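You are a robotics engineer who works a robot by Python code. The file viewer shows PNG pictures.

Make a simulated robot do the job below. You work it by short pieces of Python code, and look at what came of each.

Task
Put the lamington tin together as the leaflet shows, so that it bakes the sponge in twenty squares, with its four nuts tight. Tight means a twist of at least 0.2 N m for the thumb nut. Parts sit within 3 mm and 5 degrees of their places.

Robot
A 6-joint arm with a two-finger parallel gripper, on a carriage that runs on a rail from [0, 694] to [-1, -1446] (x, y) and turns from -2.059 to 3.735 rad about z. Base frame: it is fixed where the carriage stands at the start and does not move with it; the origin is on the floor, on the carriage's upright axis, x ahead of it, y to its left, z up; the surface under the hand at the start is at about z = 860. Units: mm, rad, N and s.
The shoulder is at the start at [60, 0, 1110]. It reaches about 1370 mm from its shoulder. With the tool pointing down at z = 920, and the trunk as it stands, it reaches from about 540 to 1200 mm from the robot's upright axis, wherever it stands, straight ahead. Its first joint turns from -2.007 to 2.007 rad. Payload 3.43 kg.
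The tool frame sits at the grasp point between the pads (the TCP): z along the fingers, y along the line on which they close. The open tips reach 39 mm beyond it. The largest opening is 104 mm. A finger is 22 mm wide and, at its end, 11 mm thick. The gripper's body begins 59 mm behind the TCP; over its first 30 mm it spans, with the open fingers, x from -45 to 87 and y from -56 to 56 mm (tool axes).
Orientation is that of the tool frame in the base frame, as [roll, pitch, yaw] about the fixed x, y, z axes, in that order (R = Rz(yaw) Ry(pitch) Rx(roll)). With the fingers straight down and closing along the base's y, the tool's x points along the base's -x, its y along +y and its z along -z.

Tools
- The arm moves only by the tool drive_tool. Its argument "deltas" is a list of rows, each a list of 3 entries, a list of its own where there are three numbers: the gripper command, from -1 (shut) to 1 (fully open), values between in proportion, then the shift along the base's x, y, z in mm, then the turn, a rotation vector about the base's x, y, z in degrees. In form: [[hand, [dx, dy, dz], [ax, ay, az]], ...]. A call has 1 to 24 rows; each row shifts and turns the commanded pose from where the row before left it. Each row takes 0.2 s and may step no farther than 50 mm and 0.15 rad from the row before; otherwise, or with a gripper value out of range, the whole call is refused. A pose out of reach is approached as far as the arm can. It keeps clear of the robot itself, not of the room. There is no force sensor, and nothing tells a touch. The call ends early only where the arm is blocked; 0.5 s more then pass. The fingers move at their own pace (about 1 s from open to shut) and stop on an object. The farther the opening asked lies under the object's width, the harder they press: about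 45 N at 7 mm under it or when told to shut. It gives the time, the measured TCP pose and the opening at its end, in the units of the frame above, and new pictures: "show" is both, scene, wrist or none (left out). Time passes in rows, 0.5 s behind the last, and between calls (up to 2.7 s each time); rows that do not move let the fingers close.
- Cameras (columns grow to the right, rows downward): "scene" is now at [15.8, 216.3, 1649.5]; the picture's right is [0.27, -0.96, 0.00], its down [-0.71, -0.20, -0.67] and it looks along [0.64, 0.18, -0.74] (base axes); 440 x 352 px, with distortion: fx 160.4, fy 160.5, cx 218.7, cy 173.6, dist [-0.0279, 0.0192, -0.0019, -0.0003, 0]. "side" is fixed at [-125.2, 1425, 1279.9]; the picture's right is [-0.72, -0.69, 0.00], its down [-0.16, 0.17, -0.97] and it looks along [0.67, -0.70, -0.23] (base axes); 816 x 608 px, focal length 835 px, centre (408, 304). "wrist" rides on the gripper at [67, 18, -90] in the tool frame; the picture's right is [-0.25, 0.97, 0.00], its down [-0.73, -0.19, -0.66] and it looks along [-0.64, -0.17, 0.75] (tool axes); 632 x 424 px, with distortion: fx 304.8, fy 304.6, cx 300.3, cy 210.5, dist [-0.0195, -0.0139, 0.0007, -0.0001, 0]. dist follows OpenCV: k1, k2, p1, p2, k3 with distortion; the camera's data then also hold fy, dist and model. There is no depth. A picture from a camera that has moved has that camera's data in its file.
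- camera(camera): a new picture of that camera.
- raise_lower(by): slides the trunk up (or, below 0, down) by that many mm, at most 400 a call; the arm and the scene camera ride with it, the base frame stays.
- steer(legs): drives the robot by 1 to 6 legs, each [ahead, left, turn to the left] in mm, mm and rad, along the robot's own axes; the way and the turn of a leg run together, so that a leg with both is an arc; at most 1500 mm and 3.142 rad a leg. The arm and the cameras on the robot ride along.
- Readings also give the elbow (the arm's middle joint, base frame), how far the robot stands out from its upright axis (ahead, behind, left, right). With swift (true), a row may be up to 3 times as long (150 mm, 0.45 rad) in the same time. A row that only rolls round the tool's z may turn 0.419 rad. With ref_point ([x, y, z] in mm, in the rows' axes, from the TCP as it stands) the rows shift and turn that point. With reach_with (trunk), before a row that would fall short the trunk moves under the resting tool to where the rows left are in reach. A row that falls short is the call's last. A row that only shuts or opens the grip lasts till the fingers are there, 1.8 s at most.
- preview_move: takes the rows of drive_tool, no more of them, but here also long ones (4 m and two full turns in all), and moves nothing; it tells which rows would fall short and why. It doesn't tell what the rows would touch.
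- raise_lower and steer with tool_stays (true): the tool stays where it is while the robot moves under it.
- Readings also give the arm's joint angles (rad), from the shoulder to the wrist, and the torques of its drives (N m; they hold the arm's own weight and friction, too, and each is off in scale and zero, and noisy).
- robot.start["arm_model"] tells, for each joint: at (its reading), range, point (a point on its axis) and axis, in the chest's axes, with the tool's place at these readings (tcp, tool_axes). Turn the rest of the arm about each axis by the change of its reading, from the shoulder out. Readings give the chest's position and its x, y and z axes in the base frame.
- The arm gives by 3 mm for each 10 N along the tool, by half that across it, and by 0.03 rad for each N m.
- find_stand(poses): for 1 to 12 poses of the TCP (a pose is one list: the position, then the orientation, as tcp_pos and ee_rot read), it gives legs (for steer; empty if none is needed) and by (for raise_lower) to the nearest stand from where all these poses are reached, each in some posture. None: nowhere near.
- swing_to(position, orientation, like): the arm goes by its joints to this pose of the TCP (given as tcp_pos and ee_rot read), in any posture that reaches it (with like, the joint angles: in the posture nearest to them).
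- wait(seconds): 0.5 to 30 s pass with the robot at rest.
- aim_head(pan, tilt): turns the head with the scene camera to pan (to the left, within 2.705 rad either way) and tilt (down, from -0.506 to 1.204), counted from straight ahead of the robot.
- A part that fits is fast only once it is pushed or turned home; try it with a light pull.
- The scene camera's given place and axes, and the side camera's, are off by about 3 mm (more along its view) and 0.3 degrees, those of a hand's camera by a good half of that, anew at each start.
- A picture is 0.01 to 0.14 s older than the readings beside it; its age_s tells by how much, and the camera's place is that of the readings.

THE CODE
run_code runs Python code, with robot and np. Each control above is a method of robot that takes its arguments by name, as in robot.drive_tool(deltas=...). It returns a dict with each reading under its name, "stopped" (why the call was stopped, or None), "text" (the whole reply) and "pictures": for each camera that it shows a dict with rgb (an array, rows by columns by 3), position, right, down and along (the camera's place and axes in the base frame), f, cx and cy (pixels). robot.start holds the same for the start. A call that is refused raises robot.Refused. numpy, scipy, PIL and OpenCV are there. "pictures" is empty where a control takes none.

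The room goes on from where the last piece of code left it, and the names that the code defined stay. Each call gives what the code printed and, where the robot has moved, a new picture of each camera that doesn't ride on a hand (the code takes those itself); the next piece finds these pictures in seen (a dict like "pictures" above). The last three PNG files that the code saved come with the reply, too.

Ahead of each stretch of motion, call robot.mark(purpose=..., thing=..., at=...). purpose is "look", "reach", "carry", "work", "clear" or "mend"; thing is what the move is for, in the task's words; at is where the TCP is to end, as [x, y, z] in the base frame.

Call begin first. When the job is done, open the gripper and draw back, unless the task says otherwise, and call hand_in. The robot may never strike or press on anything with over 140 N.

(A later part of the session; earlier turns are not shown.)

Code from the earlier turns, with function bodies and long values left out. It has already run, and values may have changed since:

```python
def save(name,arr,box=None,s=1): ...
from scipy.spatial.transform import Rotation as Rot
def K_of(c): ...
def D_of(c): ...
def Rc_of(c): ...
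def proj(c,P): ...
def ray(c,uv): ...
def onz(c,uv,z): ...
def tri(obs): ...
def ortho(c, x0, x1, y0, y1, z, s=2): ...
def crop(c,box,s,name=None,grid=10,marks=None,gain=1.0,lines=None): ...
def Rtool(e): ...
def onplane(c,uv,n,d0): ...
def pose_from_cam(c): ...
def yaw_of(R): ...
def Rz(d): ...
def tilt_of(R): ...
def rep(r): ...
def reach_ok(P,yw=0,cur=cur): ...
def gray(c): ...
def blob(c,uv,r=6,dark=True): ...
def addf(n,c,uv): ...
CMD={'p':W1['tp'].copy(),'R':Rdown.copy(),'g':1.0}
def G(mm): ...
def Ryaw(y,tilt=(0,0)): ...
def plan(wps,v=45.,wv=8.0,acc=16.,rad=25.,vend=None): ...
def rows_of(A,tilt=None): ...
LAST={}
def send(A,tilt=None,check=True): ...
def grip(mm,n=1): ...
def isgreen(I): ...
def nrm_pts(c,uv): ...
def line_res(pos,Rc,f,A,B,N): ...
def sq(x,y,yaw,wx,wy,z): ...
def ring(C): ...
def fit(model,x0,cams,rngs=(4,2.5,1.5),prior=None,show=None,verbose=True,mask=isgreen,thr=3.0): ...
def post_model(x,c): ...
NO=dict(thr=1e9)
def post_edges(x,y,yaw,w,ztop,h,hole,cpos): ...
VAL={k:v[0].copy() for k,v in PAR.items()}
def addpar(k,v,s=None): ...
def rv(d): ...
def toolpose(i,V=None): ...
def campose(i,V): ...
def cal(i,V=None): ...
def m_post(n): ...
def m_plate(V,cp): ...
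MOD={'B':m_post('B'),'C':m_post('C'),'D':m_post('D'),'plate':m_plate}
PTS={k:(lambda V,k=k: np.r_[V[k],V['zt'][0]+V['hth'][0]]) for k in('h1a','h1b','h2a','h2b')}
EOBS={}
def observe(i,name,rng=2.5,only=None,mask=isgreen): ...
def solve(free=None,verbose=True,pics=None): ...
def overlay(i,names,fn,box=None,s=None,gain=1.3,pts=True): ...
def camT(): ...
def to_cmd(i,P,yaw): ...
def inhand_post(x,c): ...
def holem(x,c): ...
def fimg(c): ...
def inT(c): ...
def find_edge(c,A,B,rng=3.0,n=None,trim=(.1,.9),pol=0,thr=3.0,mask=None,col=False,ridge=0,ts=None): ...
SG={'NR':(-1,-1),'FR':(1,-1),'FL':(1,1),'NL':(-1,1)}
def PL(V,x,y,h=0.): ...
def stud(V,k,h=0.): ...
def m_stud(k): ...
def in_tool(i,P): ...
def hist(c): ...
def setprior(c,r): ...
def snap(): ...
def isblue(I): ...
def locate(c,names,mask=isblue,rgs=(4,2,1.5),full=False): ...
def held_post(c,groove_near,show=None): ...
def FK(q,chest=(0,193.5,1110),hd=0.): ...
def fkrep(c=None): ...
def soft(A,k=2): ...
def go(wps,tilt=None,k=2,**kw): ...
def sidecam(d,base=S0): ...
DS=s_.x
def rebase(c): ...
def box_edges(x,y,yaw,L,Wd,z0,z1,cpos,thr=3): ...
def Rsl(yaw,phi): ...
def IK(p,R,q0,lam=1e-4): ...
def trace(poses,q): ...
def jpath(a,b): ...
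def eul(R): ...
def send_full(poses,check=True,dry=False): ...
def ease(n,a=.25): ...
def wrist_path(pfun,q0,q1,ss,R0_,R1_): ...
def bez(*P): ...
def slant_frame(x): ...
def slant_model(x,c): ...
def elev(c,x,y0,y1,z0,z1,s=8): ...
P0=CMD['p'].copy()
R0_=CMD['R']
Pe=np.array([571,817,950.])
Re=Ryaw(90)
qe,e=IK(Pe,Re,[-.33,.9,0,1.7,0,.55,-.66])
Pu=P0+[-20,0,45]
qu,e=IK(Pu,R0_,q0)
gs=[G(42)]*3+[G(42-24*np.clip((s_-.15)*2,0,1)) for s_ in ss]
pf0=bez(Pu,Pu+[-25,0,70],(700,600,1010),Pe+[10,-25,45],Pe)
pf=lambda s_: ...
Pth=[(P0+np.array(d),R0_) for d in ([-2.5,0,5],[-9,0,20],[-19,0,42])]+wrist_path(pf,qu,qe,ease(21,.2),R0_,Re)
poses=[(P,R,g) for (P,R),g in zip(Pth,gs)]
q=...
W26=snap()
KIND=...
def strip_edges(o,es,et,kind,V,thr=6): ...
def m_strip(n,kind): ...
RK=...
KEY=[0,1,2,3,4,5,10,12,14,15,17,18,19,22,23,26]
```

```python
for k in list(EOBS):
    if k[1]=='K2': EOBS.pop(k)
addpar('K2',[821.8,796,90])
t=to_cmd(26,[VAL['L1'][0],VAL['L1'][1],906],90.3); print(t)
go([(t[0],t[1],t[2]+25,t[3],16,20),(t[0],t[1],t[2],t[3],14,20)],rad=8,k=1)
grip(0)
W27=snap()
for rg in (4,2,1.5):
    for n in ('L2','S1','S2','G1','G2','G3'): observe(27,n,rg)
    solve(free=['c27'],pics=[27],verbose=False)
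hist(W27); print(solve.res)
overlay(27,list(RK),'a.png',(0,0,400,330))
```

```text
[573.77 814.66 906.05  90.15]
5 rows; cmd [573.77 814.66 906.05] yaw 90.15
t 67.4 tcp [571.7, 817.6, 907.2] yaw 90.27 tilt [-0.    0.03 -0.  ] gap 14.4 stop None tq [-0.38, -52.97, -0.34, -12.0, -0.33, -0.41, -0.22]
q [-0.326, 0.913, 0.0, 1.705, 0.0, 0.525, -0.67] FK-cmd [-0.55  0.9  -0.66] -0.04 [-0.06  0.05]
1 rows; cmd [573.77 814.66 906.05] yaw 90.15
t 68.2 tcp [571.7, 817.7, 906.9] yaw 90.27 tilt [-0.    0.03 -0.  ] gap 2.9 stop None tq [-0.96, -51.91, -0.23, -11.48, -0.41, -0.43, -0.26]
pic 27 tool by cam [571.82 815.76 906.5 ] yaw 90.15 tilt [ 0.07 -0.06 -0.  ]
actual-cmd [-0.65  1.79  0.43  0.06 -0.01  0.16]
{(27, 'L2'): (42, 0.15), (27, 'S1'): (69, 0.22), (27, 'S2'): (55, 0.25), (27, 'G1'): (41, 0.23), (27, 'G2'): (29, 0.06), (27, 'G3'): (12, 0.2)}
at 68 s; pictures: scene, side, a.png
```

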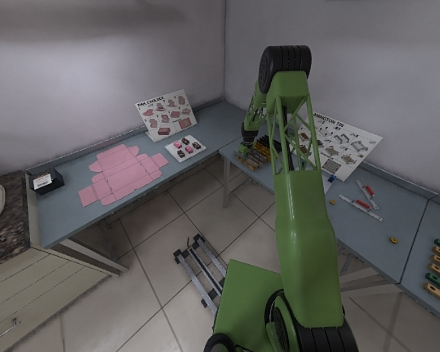

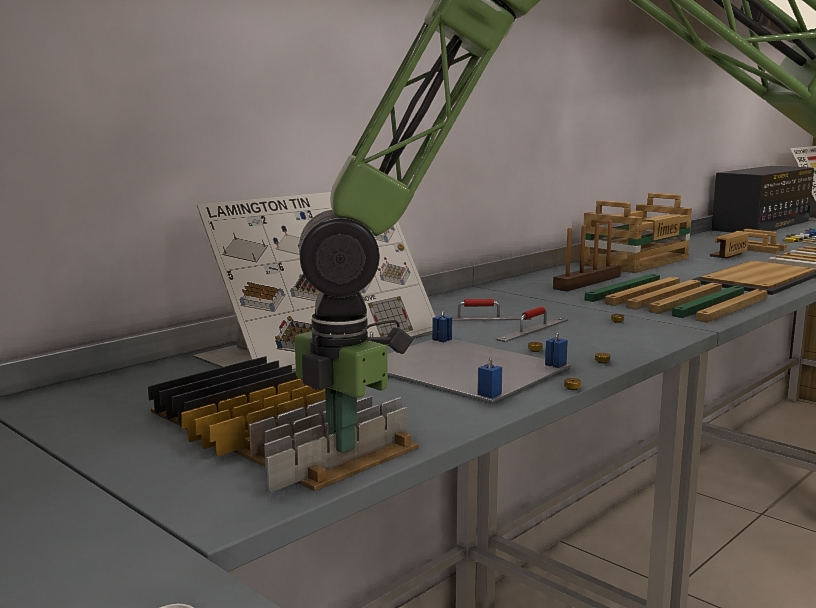

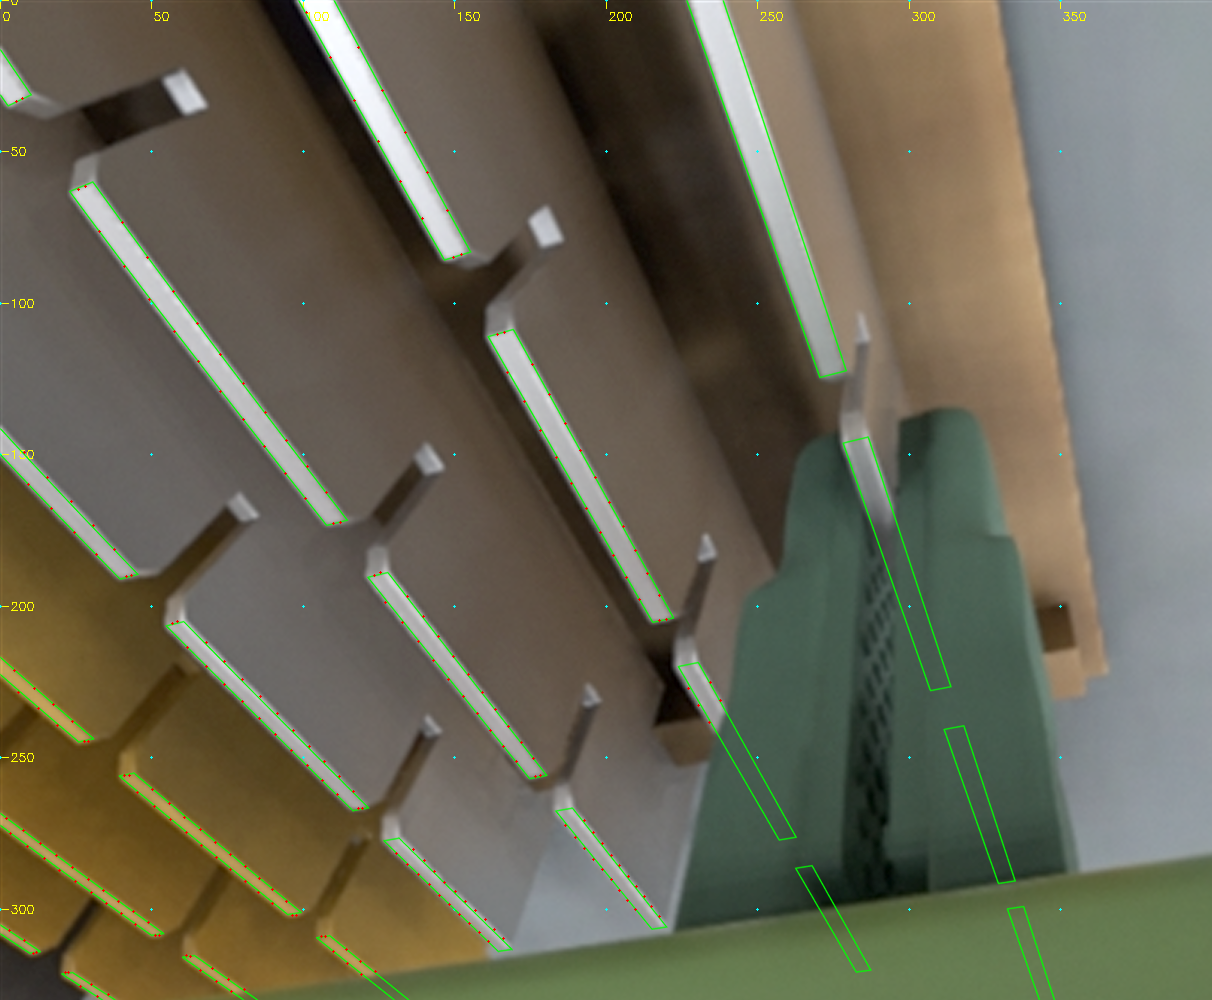

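```python
def held_from_rack(i,n):
    p,R=toolpose(i); x=VAL[n]; o=np.array([x[0],x[1],VAL['zt'][0]+VAL['rk'][0]+KIND[n[0]]['H']]); es=Rz(x[2])@[1,0,0]
    o=R.T@(o-p); e=R.T@es
    return np.array([o[0],o[1],o[2],0,np.degrees(np.arcsin(e[2])),np.degrees(np.arcsin(-e[1]))])
def held_frame(h):
    """h: x,y,z of the top's centre in the tool frame, roll, pitch, yaw (deg). returns origin, along, lateral, up"""
    Q=Rot.from_euler('xyz',h[3:6],degrees=True).as_matrix()
    return np.array(h[:3]),Q@[-1,0,0],Q@[0,1,0],Q@[0,0,-1]
h0=held_from_rack(27,'L1'); print(h0)
OFF=np.array([-.5,1.5,0])   # the arm has landed this far off my command lately
def tin_target(x,y,hb,yaw,h,H=42.):
    """tool position that puts the held strip's bottom centre at tin (x,y), hb above the plate"""
    o,es,et,eu=held_frame(h); return PL(VAL,x,y,hb)-Ryaw(yaw)@(o-eu*H)
HW=VAL['pldim'][1]/2-VAL['sdim'][0]; HL=VAL['pldim'][0]/2-VAL['sdim'][0]; print(HW,HL)
h0[1]=0.1; yw=VAL['pl'][2]; q=tin_target(0,-HW,46,yw,h0)-OFF; print(q)
robot.mark(purpose='carry',thing='long wall',at=list(q-[0,0,46]))
go([(CMD['p'][0],CMD['p'][1],982,CMD['yaw'],None,30),(q[0],q[1],982,yw,None),(q[0],q[1],q[2],yw,None,12)],rad=[18,12])
W28=snap(); locate(W28,['plate'])
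overlay(28,['plate'],'a.png')
```

```text
[ 0.71  0.38 -0.93  0.   -0.01 -0.24]
94.1366773487043 117.55739736658168
[729.91 324.4  952.94]
20 rows; cmd [729.91 324.4  952.94] yaw 3.77
t 72.4 tcp [729.4, 326.9, 952.6] yaw 3.93 tilt [ 0.1  -0.17 -0.  ] gap 2.9 stop None tq [-2.82, -45.33, -1.97, -7.89, -0.39, -0.55, -0.18]
q [0.328, 0.745, 0.0, 2.058, 0.002, 0.335, 0.18] FK-cmd [-1.94  0.67 -0.22] 0.07 [ 0.09 -0.19]
pic 28 tool by cam [727.83 325.94 953.09] yaw 3.98 tilt [-0.03 -0.24 -0.  ]
{'plate': (48, 0.05)}
actual-cmd [-1.15  1.32 -0.44  0.16 -0.01 -0.2 ]
at 72 s; pictures: scene, side, a.png
```

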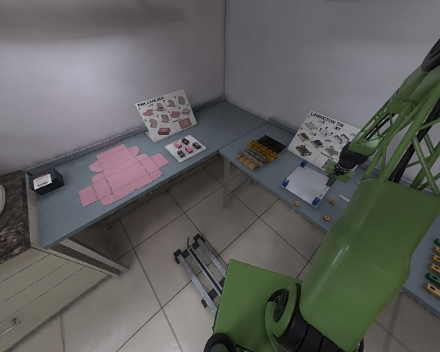

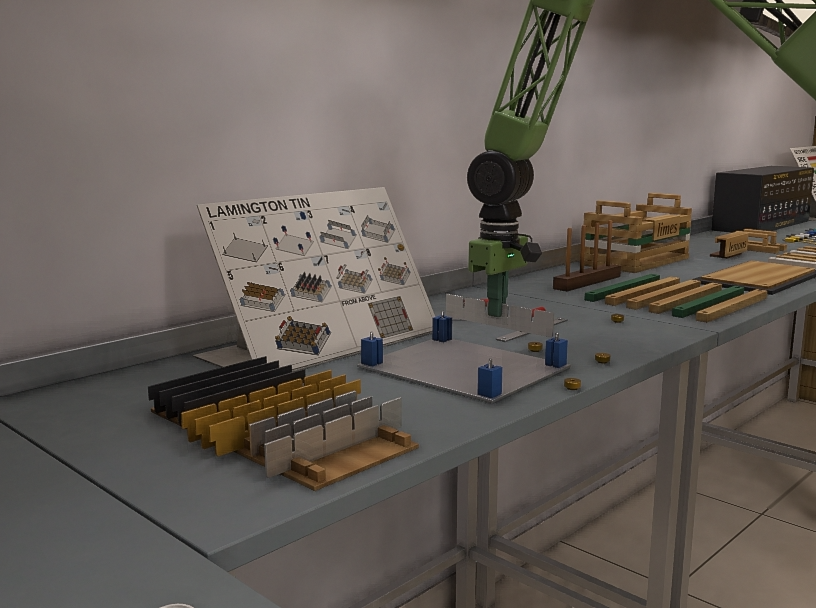

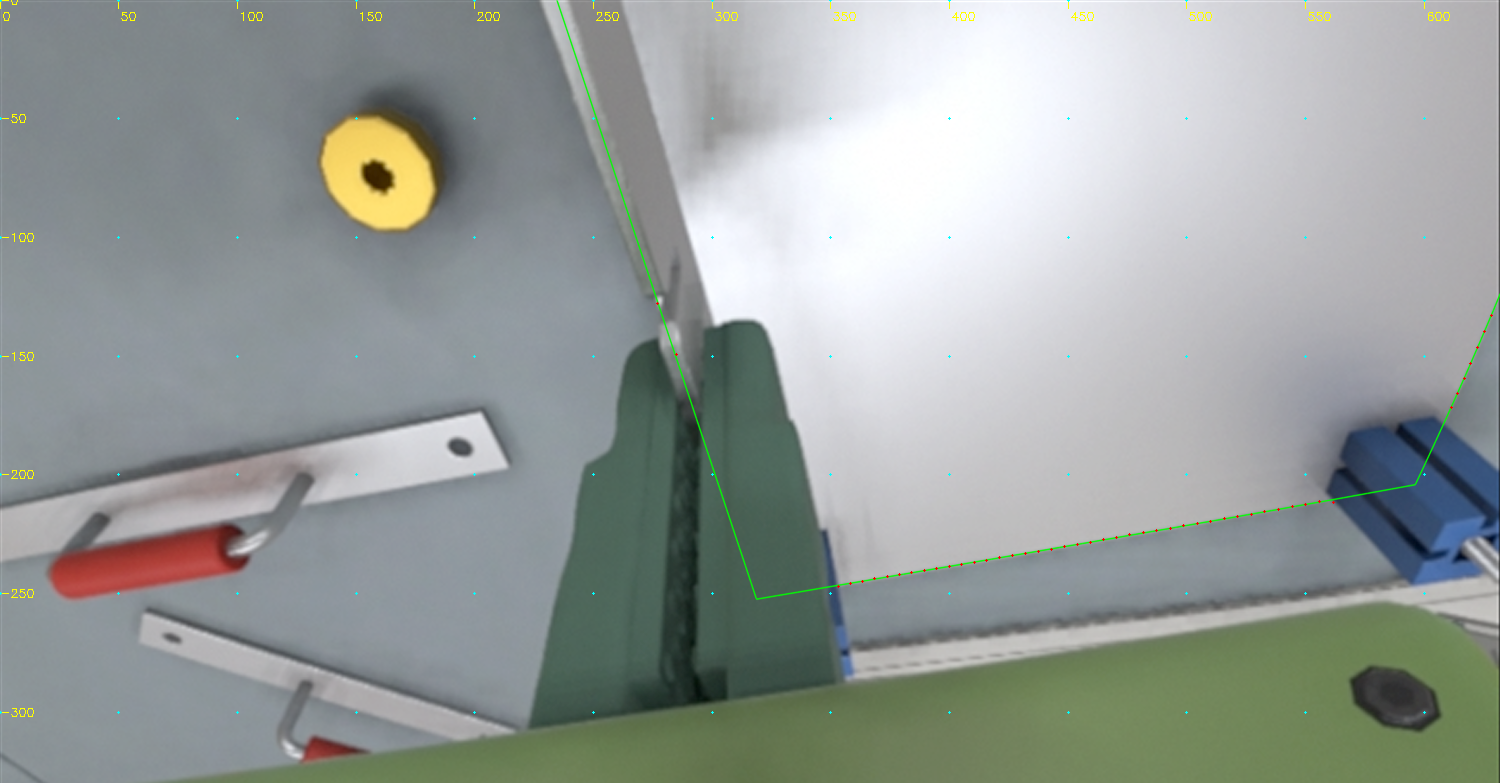

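```python
GD={'NR':(0,90),'FR':(180,90),'FL':(180,270),'NL':(0,270)}
for k in SG: addpar('p'+k,[0,0,0.],[.4,.4,1.5])
def post_pose(V,k):
    d=V['p'+k]; s=stud(V,k)+Rz(V['pl'][2])@[d[0],d[1],0]; return s,V['pl'][2]+d[2]
def m_tinpost(k):
    def f(V,cp):
        s,a=post_pose(V,k); w_,h_=V['pdim'][0],V['pdim'][1]
        E=post_edges(s[0],s[1],a,w_,s[2]+h_,h_,V['pdim'][2],cp)[:12]
        top=s+[0,0,h_]
        for g in GD[k]:
            R=Rz(a+g); vis=np.dot(R[:,0],cp-top)-13>25
            for sg in(-1,1):
                E.append((top+R@[8,sg*2.2,0],top+R@[13,sg*2.2,0],dict(n=2,trim=(.3,.7),thr=6,rmax=1.5)))
        return E
    return f
for k in SG: MOD['p'+k]=m_tinpost(k)
def auto_pts(i,names,r=None):
    c=cal(i)
    for n in names:
        P=PTS[n](VAL); uv=proj(c,P)
        if not(12<uv[0]<620 and 12<uv[1]<300): continue
        rad=304.8/np.linalg.norm(P-c['position'])*(3.6 if n[0]=='h' else 3.3)/max(.5,np.dot((P-c['position'])/np.linalg.norm(P-c['position']),c['along']))+3
        col=c['rgb'][int(uv[1])-int(rad):int(uv[1])+int(rad)+1,int(uv[0])-int(rad):int(uv[0])+int(rad)+1].reshape(-1,3).astype(float)
        if len(col)==0 or ((col[:,1]-col[:,0]>12)&(col[:,1]-col[:,2]>6)).any(): continue
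        b=blob(c,uv,rad)
        if np.linalg.norm(b-uv)<4: addf(n,c,b)
auto_pts(28,['n3','h1a','h2a'])
def locate(c,names,mask=isblue,rgs=(4,2,1.5),full=False,pts=()):
    i=c['id']
    for rg in rgs:
        for n in names: observe(i,n,rg,mask=isgreen if n[0]!='s' and n!='plate' else mask)
        if pts: auto_pts(i,pts)
        solve(free=['c%d'%i],verbose=False,pics=[i])
    print({k[1]:v for k,v in solve.res.items() if k[0]==i},'sd',solve.sd['c%d'%i]); hist(c)
observe(28,'plate',2,only=[1,2],mask=isblue)
observe(25,'plate',3,mask=isblue); observe(7,'plate',2,mask=isblue)
KEY=[0,1,2,3,4,5,7,10,12,14,15,17,18,19,22,23,25,26,27,28]
for rg in (3,2,1.5):
    for i,k in ((7,'FR'),(15,'NR'),(25,'FL'),(28,'FL'),(22,'FR')): observe(i,'p'+k,rg)
    solve(verbose=['he_t','he_r','zt','pl','pldim','sdim','pdim','c28','pFR','pNR','pFL'] if rg==1.5 else False,pics=KEY)
print({k:v for k,v in solve.res.items() if k[0] in(7,25,28) or k[1][0]=='p' and k[1]!='plate'})
def held_model(kind,H):
    def f(h,c):
        o,es,et,eu=held_frame(h); T=VAL['stdim'][6] if kind in 'LS' else 2.2
        E=[]
        for j,e in enumerate(strip_edges(o,es,et,kind,VAL,thr=3)):
            op=dict(e[2]); op['pol']=0
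            if 'n' in op and op['n']==10: op['n']=24
            if min(e[0][0],e[1][0])>60 or max(e[0][0],e[1][0])<12: op=NO
            A,B=e[0],e[1]
            if abs(A[0]-B[0])>5 and op is not NO:
                t0,t1=sorted(np.clip([(13-A[0])/(B[0]-A[0]),(58-A[0])/(B[0]-A[0])],.05,.95)); op['trim']=(t0,t1)
            E.append((A,B,op))
        b=o-eu*H+et*T/2
        E.append((b-es*52,b-es*8,dict(n=24,thr=3)))
        return E
    return f
def fit_held(c,kind,h0,show=None,prior=(1,.5,.5,1,.15,.5),rngs=(2.5,1.5)):
    return fit(held_model(kind,KIND[kind]['H']),h0,[inT(c)],rngs=rngs,prior=prior,show=show)
h0=held_from_rack(27,'L1'); print(h0)
h=fit_held(W27,'L',h0); h=fit_held(W28,'L',h0,'a.png')
def in_tin(P,V=None):
    V=V or VAL; return Rz(-V['pl'][2])@(np.asarray(P)-PL(V,0,0,0))
def held_in_tin(i,h,kind):
    p,R=toolpose(i); o,es,et,eu=held_frame(h); L=VAL['stdim'][2+'LSGK'.index(kind)]; b=o-eu*KIND[kind]['H']
    return np.array([in_tin(p+R@(b+es*s*L/2)) for s in(-1,1)])
print(held_in_tin(28,h,'L'))
def groove(k,g): s,a=post_pose(VAL,k); return in_tin(s+Rz(a+g)@[10.8,0,0])
print(groove('NR',0),groove('FR',180))
overlay(28,['plate','pFL','pFR'],'b.png'); overlay(15,['plate','pNR'],'c.png',(0,120,120,220))
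```

```text
he_t [-0.08  0.93 -1.29] +- [0.19 0.15 0.46]
he_r [ 0.05 -0.12 -0.03] +- [0.02 0.03 0.04]
zt [860.26] +- [0.5]
pdim [25.68 41.9  10.07] +- [0.04 0.07 0.04]
pl [722.41 419.92   3.79] +- [0.2  0.13 0.04]
pldim [270.08 223.22   6.13] +- [0.22 0.17 0.18]
sdim [17.48  9.01  5.58] +- [0.04 0.04 0.06]
c28 [ 0.87 -0.23 -0.44  0.02  0.06 -0.05] +- [0.19 0.21 0.19 0.05 0.05 0.04]
pNR [-0.13 -0.22 -0.23] +- [0.12 0.18 0.3 ]
pFR [ 0.29 -0.05 -0.35] +- [0.11 0.1  0.27]
pFL [ 0.41  0.03 -0.27] +- [0.12 0.09 0.2 ]
{(7, 'plate'): (37, 0.06), (28, 'plate'): (46, 0.06), (25, 'plate'): (42, 0.07), (7, 'pFR'): (107, 0.22), (15, 'pNR'): (100, 0.12), (25, 'pFL'): (103, 0.18), (28, 'pFL'): (96, 0.08), (22, 'pFR'): (45, 0.16), (28, 'h1a'): (2, 0.05), (28, 'n3'): (2, 0.04)}
[ 0.74  0.25 -1.33  0.    0.   -0.27]
fit [ 0.48  0.23 -0.9   0.53 -0.01 -0.16] n 114 med res 0.15
fit [-3.31 -1.39  6.11 -0.63 -0.05  0.06] n 104 med res 0.16
[[-105.24  -95.5    37.73]
 [ 112.33  -95.22   38.61]]
[-106.89  -94.4     0.  ] [107.06 -94.12   0.  ]
at 72 s; pictures: a.png, b.png, c.png
```

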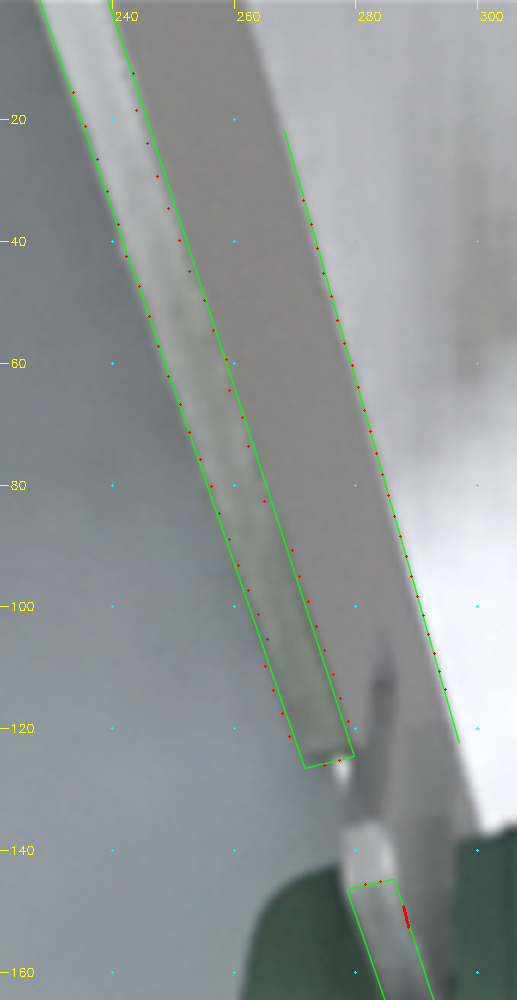

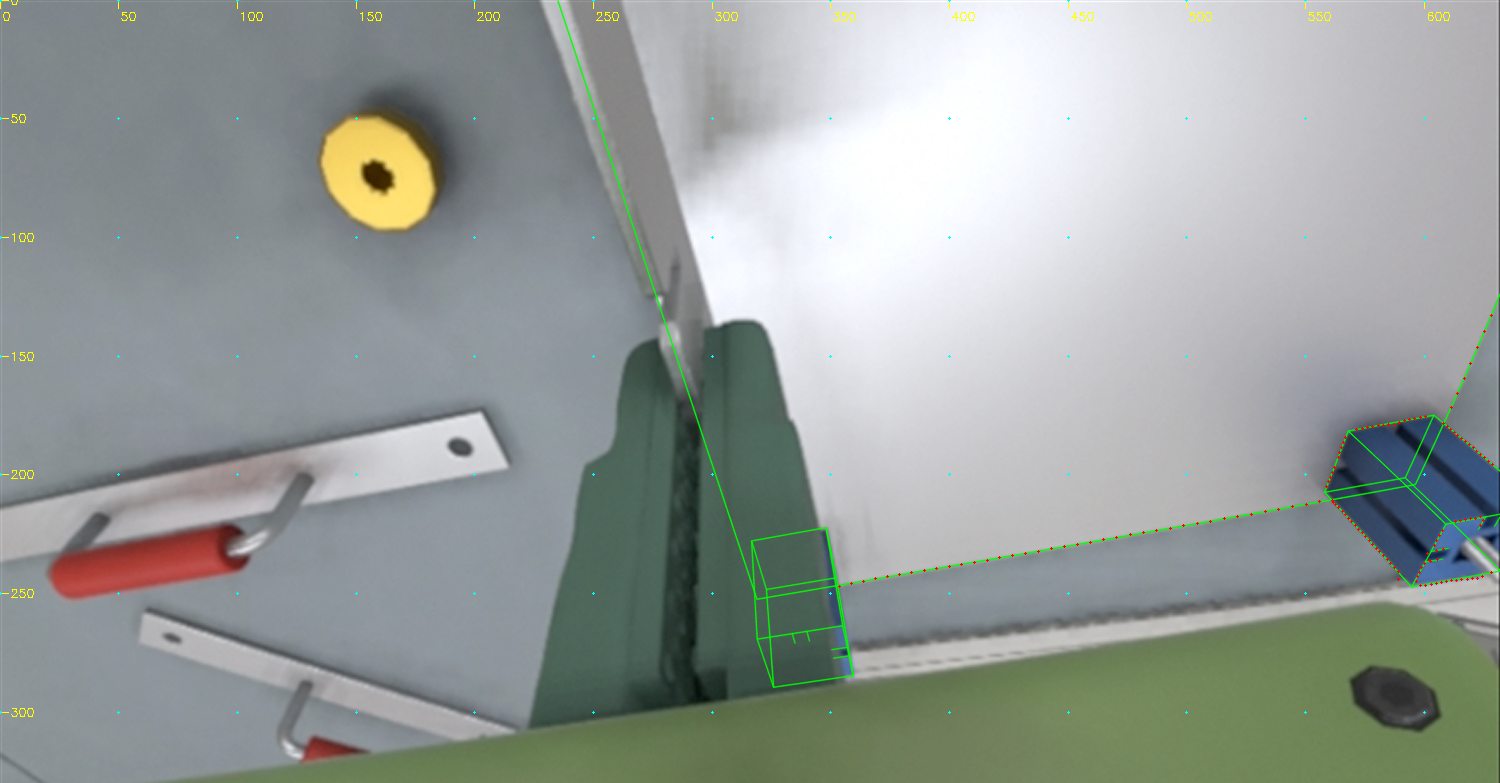

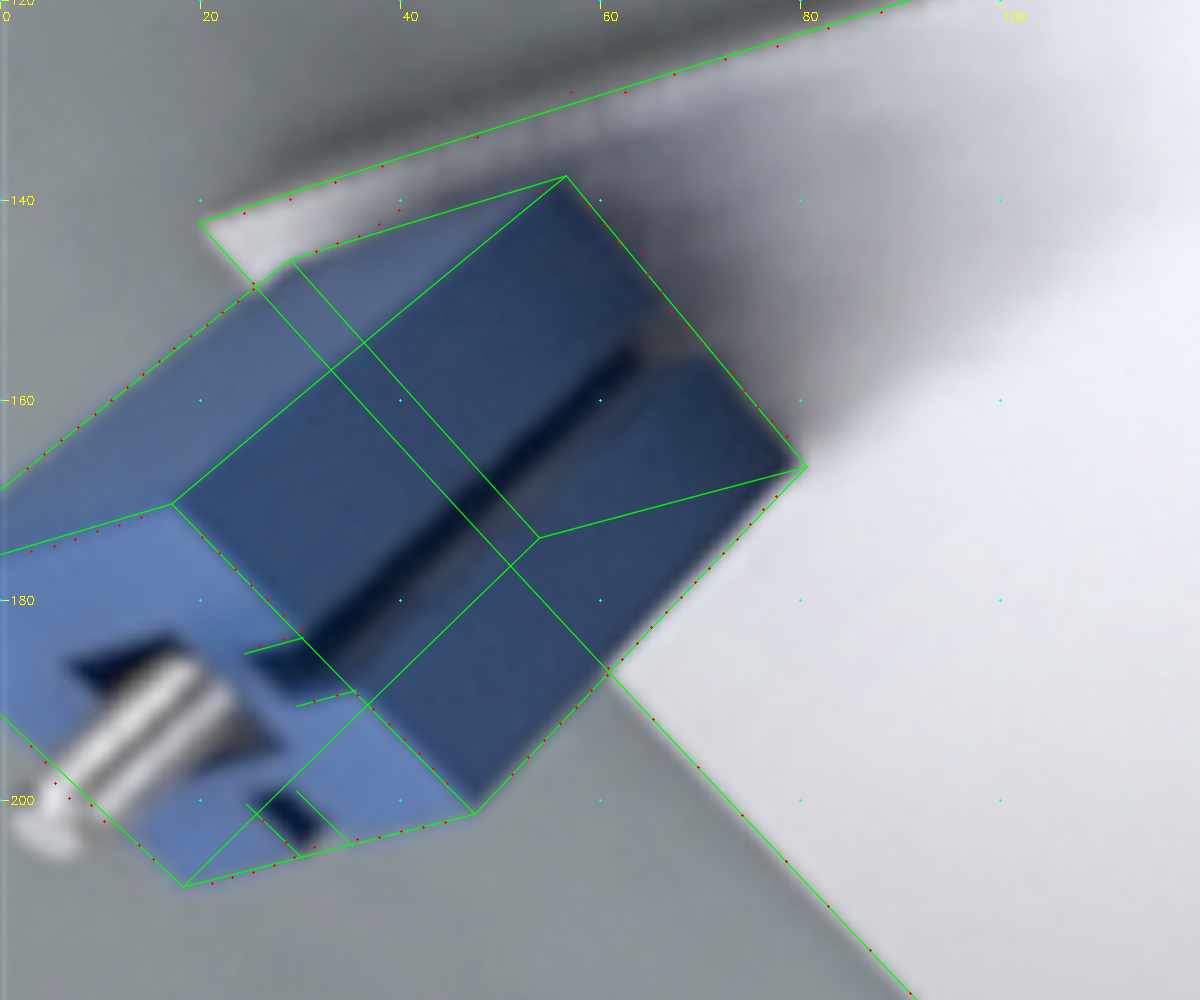

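```python
def fit_held(c,kind,h0,show=None,prior=(.3,.3,.002,.3,.002,.3),rngs=(2.5,1.5)):
    return fit(held_model(kind,KIND[kind]['H']),h0,[inT(c)],rngs=rngs,prior=prior,show=show)
h=fit_held(W27,'L',h0,'b.png'); h=fit_held(W28,'L',h0,'a.png')
print(held_in_tin(28,h,'L'))
print(groove('NR',0),groove('FR',180))
S28=sidecam(DS,seen['side'])
p,R=toolpose(28); o,es,et,eu=held_frame(h)
Lw=[proj(S28,np.array([p+R@(o+es*a*108.7-eu*b+et*1.5) for a,b in((-1,0),(1,0),(1,42),(-1,42),(-1,0))]))]
for k in('NR','FR'):
    s,a=post_pose(VAL,k); Lw.append(proj(S28,np.array(sq(s[0],s[1],a,26,26,s[2]+42)*2)[:5]))
crop(S28,(420,280,580,375),9,'c.png',10,lines=Lw,gain=1.3)
```

```text
fit [ 0.68  0.32 -1.33  0.58  0.   -0.16] n 113 med res 0.15
fit [ 0.67  0.19 -1.33  0.27  0.    0.14] n 96 med res 0.14
[[-109.28  -94.43   45.25]
 [ 108.29  -94.47   45.93]]
[-106.89  -94.4     0.  ] [107.06 -94.12   0.  ]
at 72 s; pictures: b.png, a.png, c.png
```

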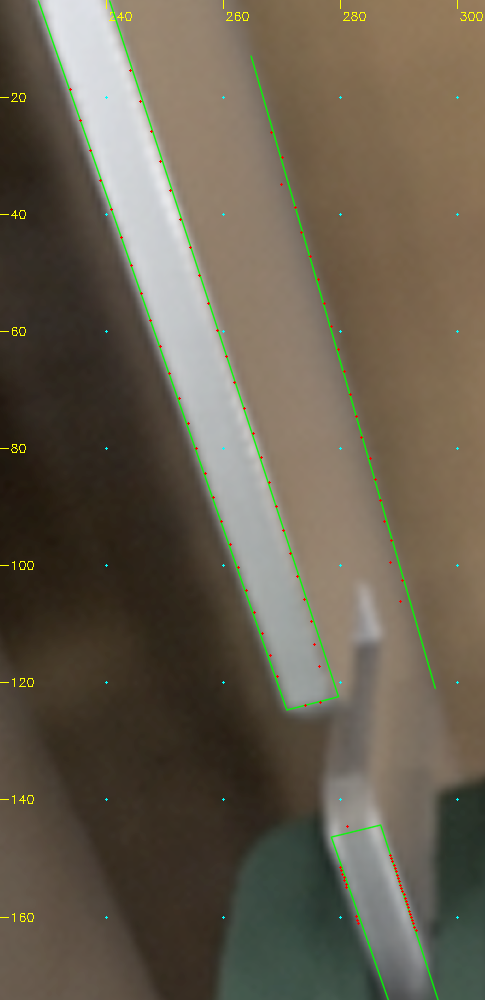

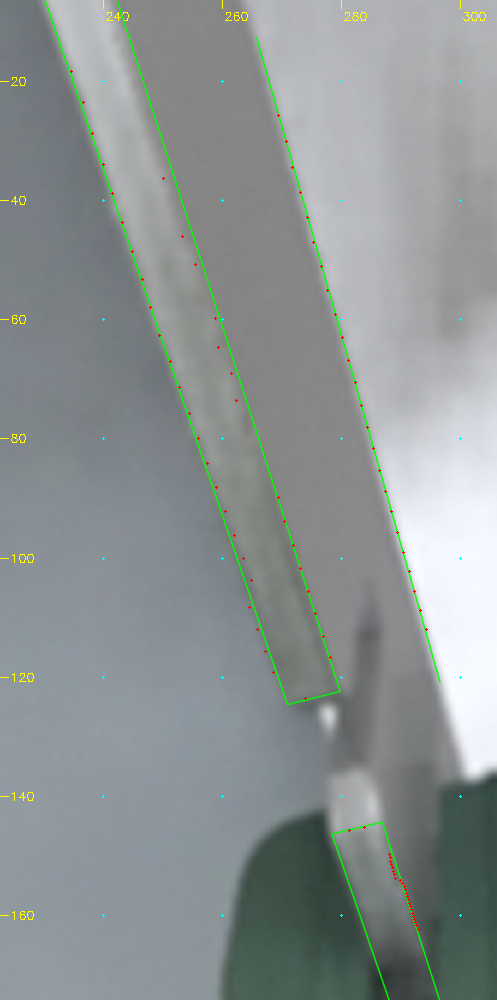

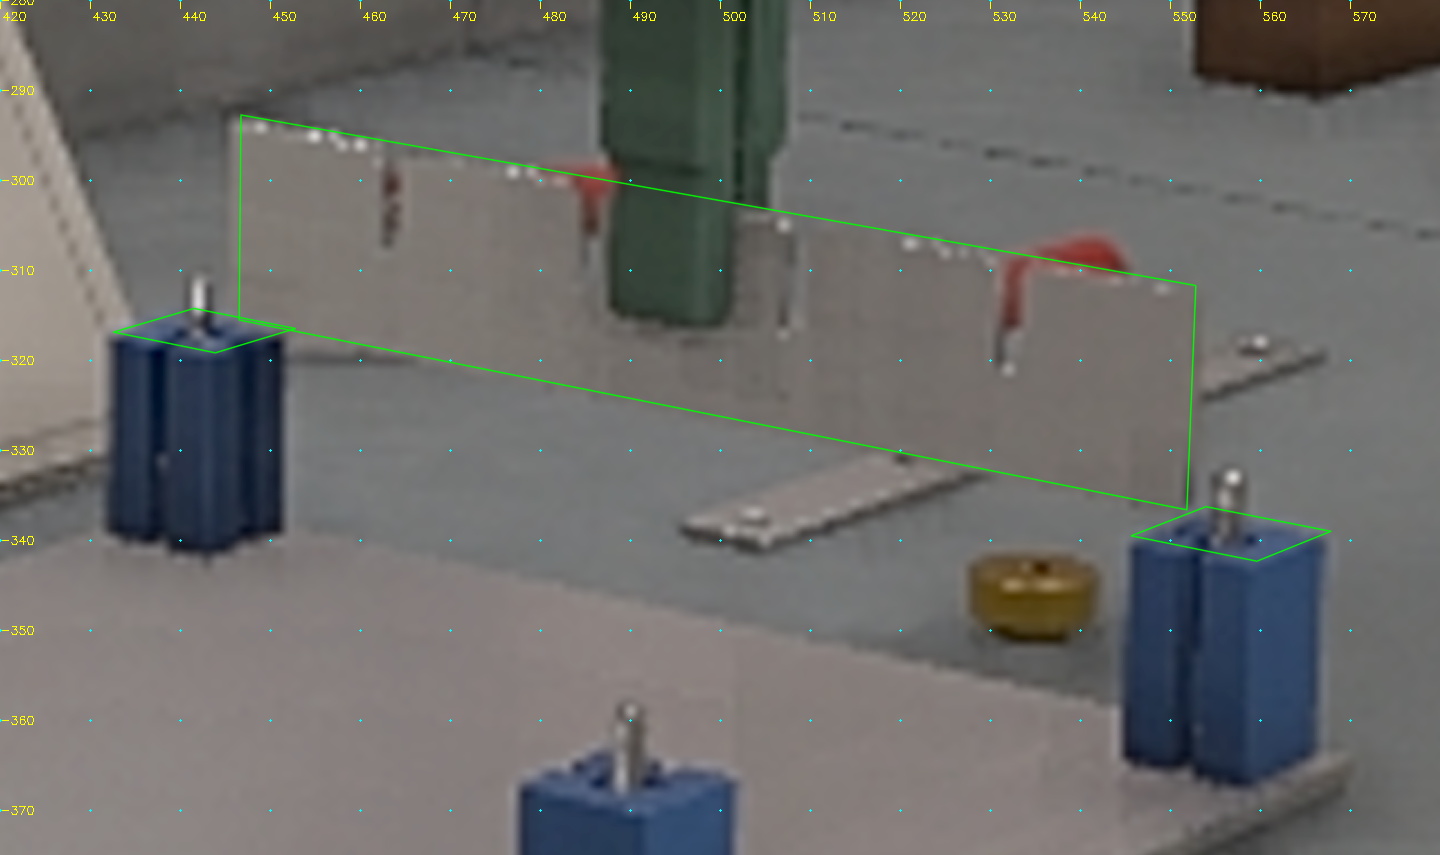

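```python
def nudge(dx,dy,dz,dyaw=0,fr=((.8,.1),(1,.4),(1,.75),(1,.95),(1,1))):
    """small move given in the tin's axes"""
    d=Rz(VAL['pl'][2])@[dx,dy,0]; a=np.r_[CMD['p'],CMD['yaw'],CMD['g']]
    r=send([a+[d[0]*f,d[1]*f,dz*g,dyaw*f,0] for f,g in fr]); fkrep(); return r
nudge(.5,.2,-8)
W29=snap(); locate(W29,['pFL','plate'],pts=['n3','h1a']); observe(29,'plate',2,only=[1,2],mask=isblue); solve(free=['c29'],pics=[29],verbose=False)
h=fit_held(W29,'L',h0,'a.png'); print(held_in_tin(29,h,'L'))
```

```text
5 rows; cmd [730.4  324.63 944.94] yaw 3.77
t 73.7 tcp [730.1, 325.5, 943.1] yaw 3.93 tilt [ 0.1  -0.17 -0.  ] gap 2.9 stop None tq [-1.22, -45.72, -0.47, -6.95, -0.36, -0.48, -0.34]
q [0.328, 0.757, 0.0, 2.056, 0.003, 0.325, 0.178] FK-cmd [-1.01  0.87 -0.22] 0.13 [ 0.1  -0.19]
pic 29 tool by cam [729.41 324.61 944.68] yaw 3.81 tilt [ 0.08 -0.25  0.  ]
{'pFL': (79, 0.12), 'plate': (42, 0.08), 'h1a': (2, 0.02), 'n3': (2, 0.03)} sd [0.09 0.15 0.13 0.04 0.05 0.03]
actual-cmd [-0.92  0.51 -0.59  0.14  0.08 -0.2 ]
fit [ 0.36  0.16 -1.33  0.2   0.    0.13] n 98 med res 0.28
[[-108.22  -94.93   36.91]
 [ 109.35  -95.02   37.69]]
at 74 s; pictures: scene, side, a.png
```

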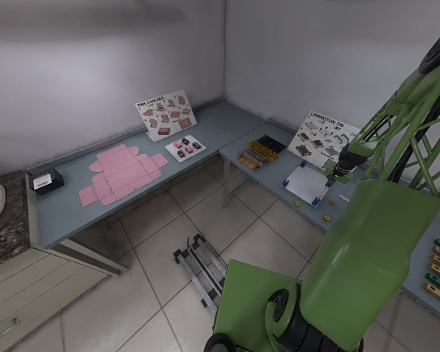

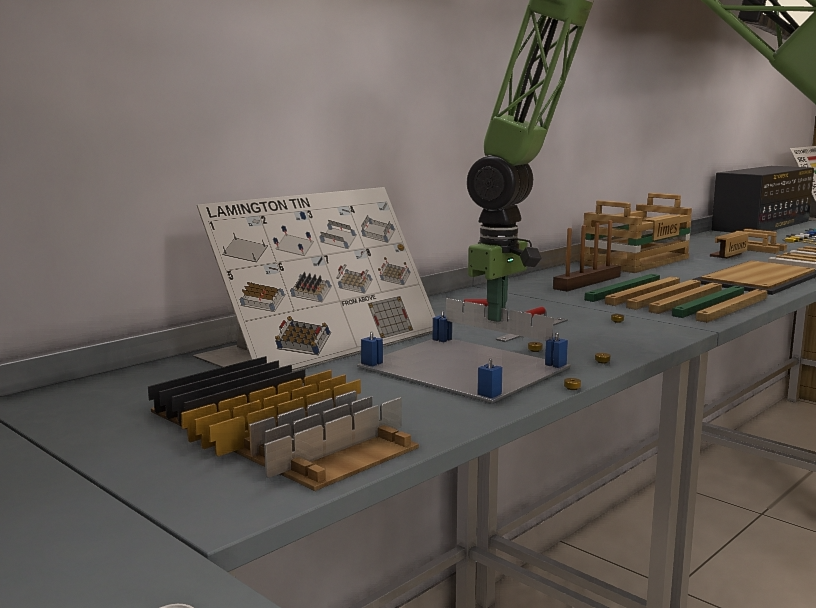

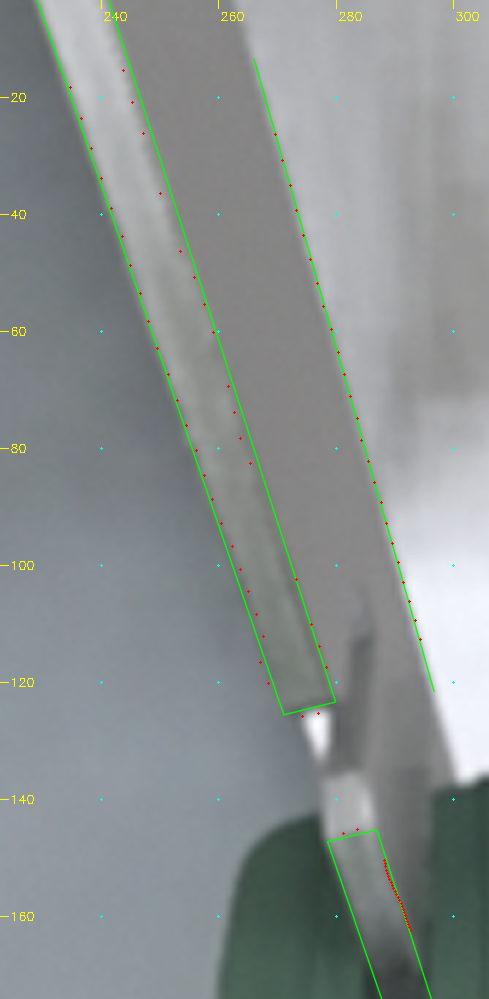

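```python
FRL=((.6,.06),(1,.22),(1,.46),(1,.7),(1,.88),(1,.97),(1,1))
nudge(-.3,.5,-38,fr=FRL)
W30=snap(); locate(W30,['pFL'],pts=['n3','h1a']); observe(30,'plate',2,only=[1,2],mask=isblue); solve(free=['c30'],pics=[30],verbose=False)
h=fit_held(W30,'L',h0); print(held_in_tin(30,h,'L'))
overlay(30,['plate','pFL'],'a.png')
```

```text
7 rows; cmd [730.07 325.11 906.94] yaw 3.77
t 75.4 tcp [728.0, 325.0, 907.2] yaw 3.93 tilt [ 0.09 -0.05 -0.  ] gap 2.9 stop None tq [-0.61, -45.39, -1.29, -6.28, -0.56, -0.61, -0.32]
q [0.328, 0.81, 0.0, 2.061, 0.005, 0.271, 0.176] FK-cmd [-2.04  0.12 -0.22] 0.13 [0.07 0.04]
pic 30 tool by cam [727.99 326.38 906.98] yaw 3.87 tilt [ 0.14 -0.1  -0.  ]
{'pFL': (17, 0.04), 'h1a': (2, 0.11), 'n3': (2, 0.02)} sd [0.08 0.15 0.13 0.04 0.06 0.03]
actual-cmd [-1.73  0.68 -0.01  0.15  0.08 -0.07]
fit [ 0.35  0.22 -1.33  0.58  0.   -0.22] n 100 med res 0.34
[[-109.39  -95.12   -0.27]
 [ 108.17  -93.82    0.03]]
at 75 s; pictures: scene, side, a.png
```

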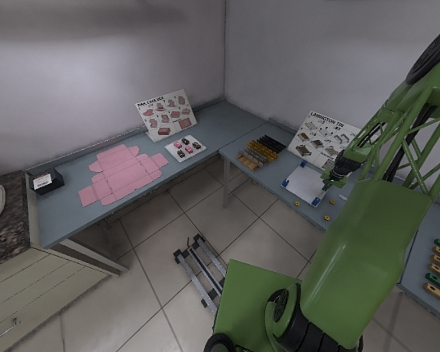

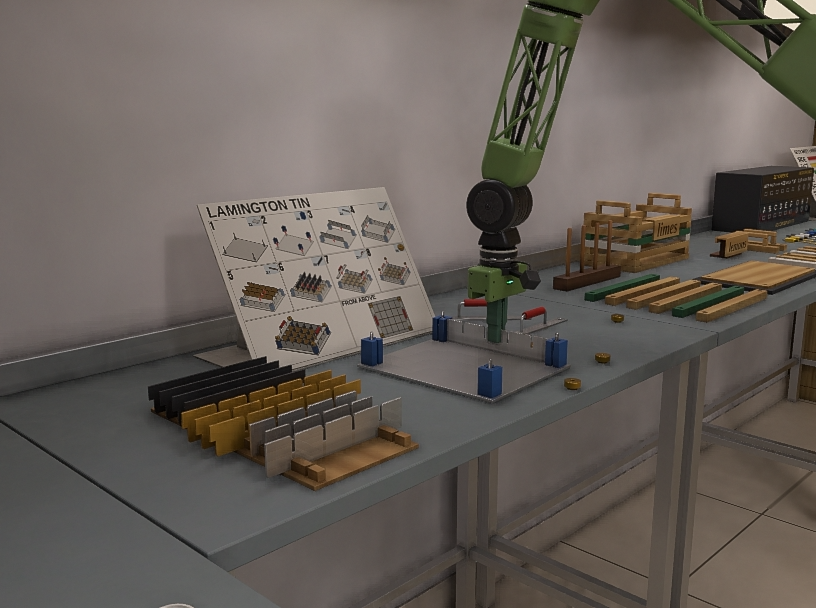

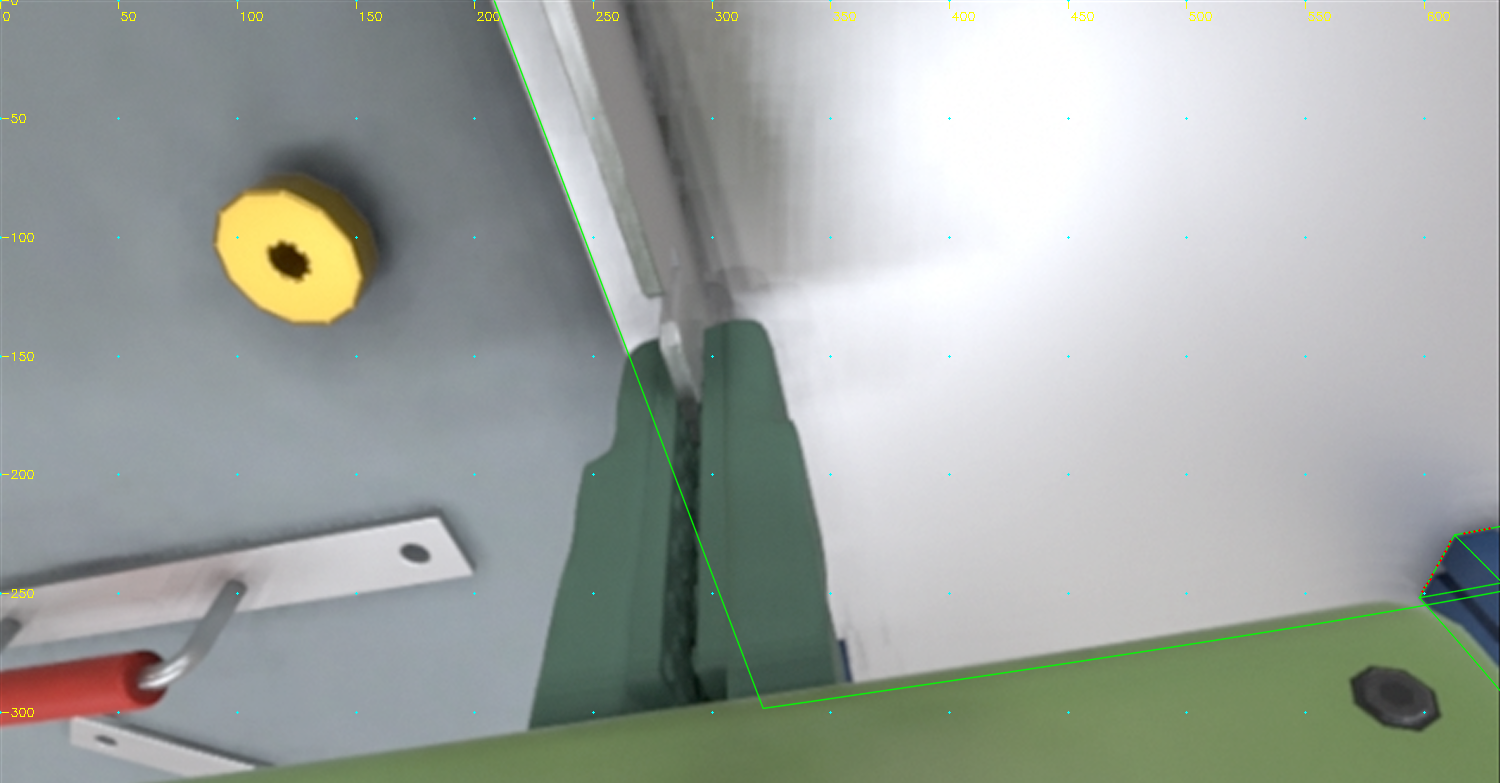

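```python
OFFR=np.array([-.7,1.6,.3])
def release_and_fetch(n,thing,prev,ds=0.,zg=906.,zup=962.,op=16):
    x=VAL[n]; P=np.array([x[0],x[1]+ds,zg])-OFFR
    robot.mark(purpose='clear',thing=prev,at=[CMD['p'][0],CMD['p'][1],zup])
    grip(op)
    c=snap()
    robot.mark(purpose='reach',thing=thing,at=list(P))
    go([(CMD['p'][0],CMD['p'][1],zup,CMD['yaw'],op,25),(P[0],P[1],zup,90.,op),(P[0],P[1],P[2],90.,14,20)],rad=[16,16],k=1)
    grip(0)
    return c,snap()
def rack_locate(c,n,others):
    i=c['id']
    for rg in (5,2.5,1.5):
        for m in others: observe(i,m,rg)
        solve(free=['c%d'%i],pics=[i],verbose=False)
    print(solve.res); hist(c); h0=held_from_rack(i,n); print('from rack',h0); return h0
W31,W32=release_and_fetch('L2','long wall','long wall')
h0=rack_locate(W32,'L2',['S1','S2','G1','G2','G3'])
h=fit_held(W32,'L',h0,'a.png')
assert 2<LAST['r']['finger_gap']<4
OFF=np.array([-1.1,1.,-.3]); h0[1]=.1; h0[3:]=0
q=tin_target(0,HW,46,yw,h0)-OFF
robot.mark(purpose='carry',thing='long wall',at=list(q-[0,0,46]))
go([(CMD['p'][0],CMD['p'][1],982,CMD['yaw'],None,30),(q[0],q[1],982,yw,None),(q[0],q[1],q[2],yw,None,12)],rad=[18,12])
W33=snap()
overlay(33,['plate','pFR','pFL'],'b.png')
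```

```text
1 rows; cmd [730.07 325.11 906.94] yaw 3.77
t 76.0 tcp [728.2, 325.3, 907.2] yaw 3.93 tilt [ 0.09 -0.05 -0.  ] gap 15.9 stop None tq [0.0, -45.87, -0.47, -5.6, -0.57, -0.46, -0.36]
pic 31 tool by cam [728.26 326.57 907.07] yaw 3.88 tilt [ 0.12 -0.08  0.  ]
18 rows; cmd [604.32 793.56 905.7 ] yaw 90.00
t 79.9 tcp [604.5, 796.3, 905.0] yaw 90.16 tilt [-0.12  0.15 -0.  ] gap 13.9 stop None tq [-0.1, -51.98, 0.07, -10.88, -0.62, -0.45, -0.29]
q [-0.283, 0.916, 0.0, 1.695, 0.0, 0.532, -0.712] FK-cmd [-0.63  1.77 -0.13] 0.06 [-0.06  0.05]
1 rows; cmd [604.32 793.56 905.7 ] yaw 90.00
t 80.7 tcp [604.4, 796.3, 904.9] yaw 90.16 tilt [-0.12  0.15 -0.  ] gap 2.8 stop None tq [-1.75, -52.6, -1.42, -10.82, -0.58, -0.52, -0.32]
pic 32 tool by cam [604.18 794.79 904.73] yaw 90.09 tilt [-0.03  0.14  0.  ]
{(32, 'S1'): (44, 0.16), (32, 'S2'): (71, 0.15), (32, 'G1'): (58, 0.07), (32, 'G2'): (45, 0.06), (32, 'G3'): (28, 0.06)}
actual-cmd [-0.84  1.59 -0.11  0.12 -0.06  0.14]
from rack [-0.01 -0.14 -2.32  0.   -0.06 -0.  ]
fit [-0.    0.35 -2.32  0.57 -0.06 -0.07] n 111 med res 0.15
19 rows; cmd [717.28 512.75 952.36] yaw 3.77
t 85.0 tcp [716.5, 513.6, 952.7] yaw 4.04 tilt [ 0.04 -0.11 -0.  ] gap 2.8 stop None tq [-0.53, -46.79, 0.68, -9.57, -0.51, -0.51, -0.26]
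q [0.08, 0.787, 0.0, 1.92, -0.002, 0.433, 0.429] FK-cmd [-0.94  0.91 -0.37] 0.22 [ 0.  -0.1]
pic 33 tool by cam [716.46 512.71 952.06] yaw 3.91 tilt [-0.06 -0.2   0.  ]
at 85 s; pictures: scene, side, a.png, b.png
```

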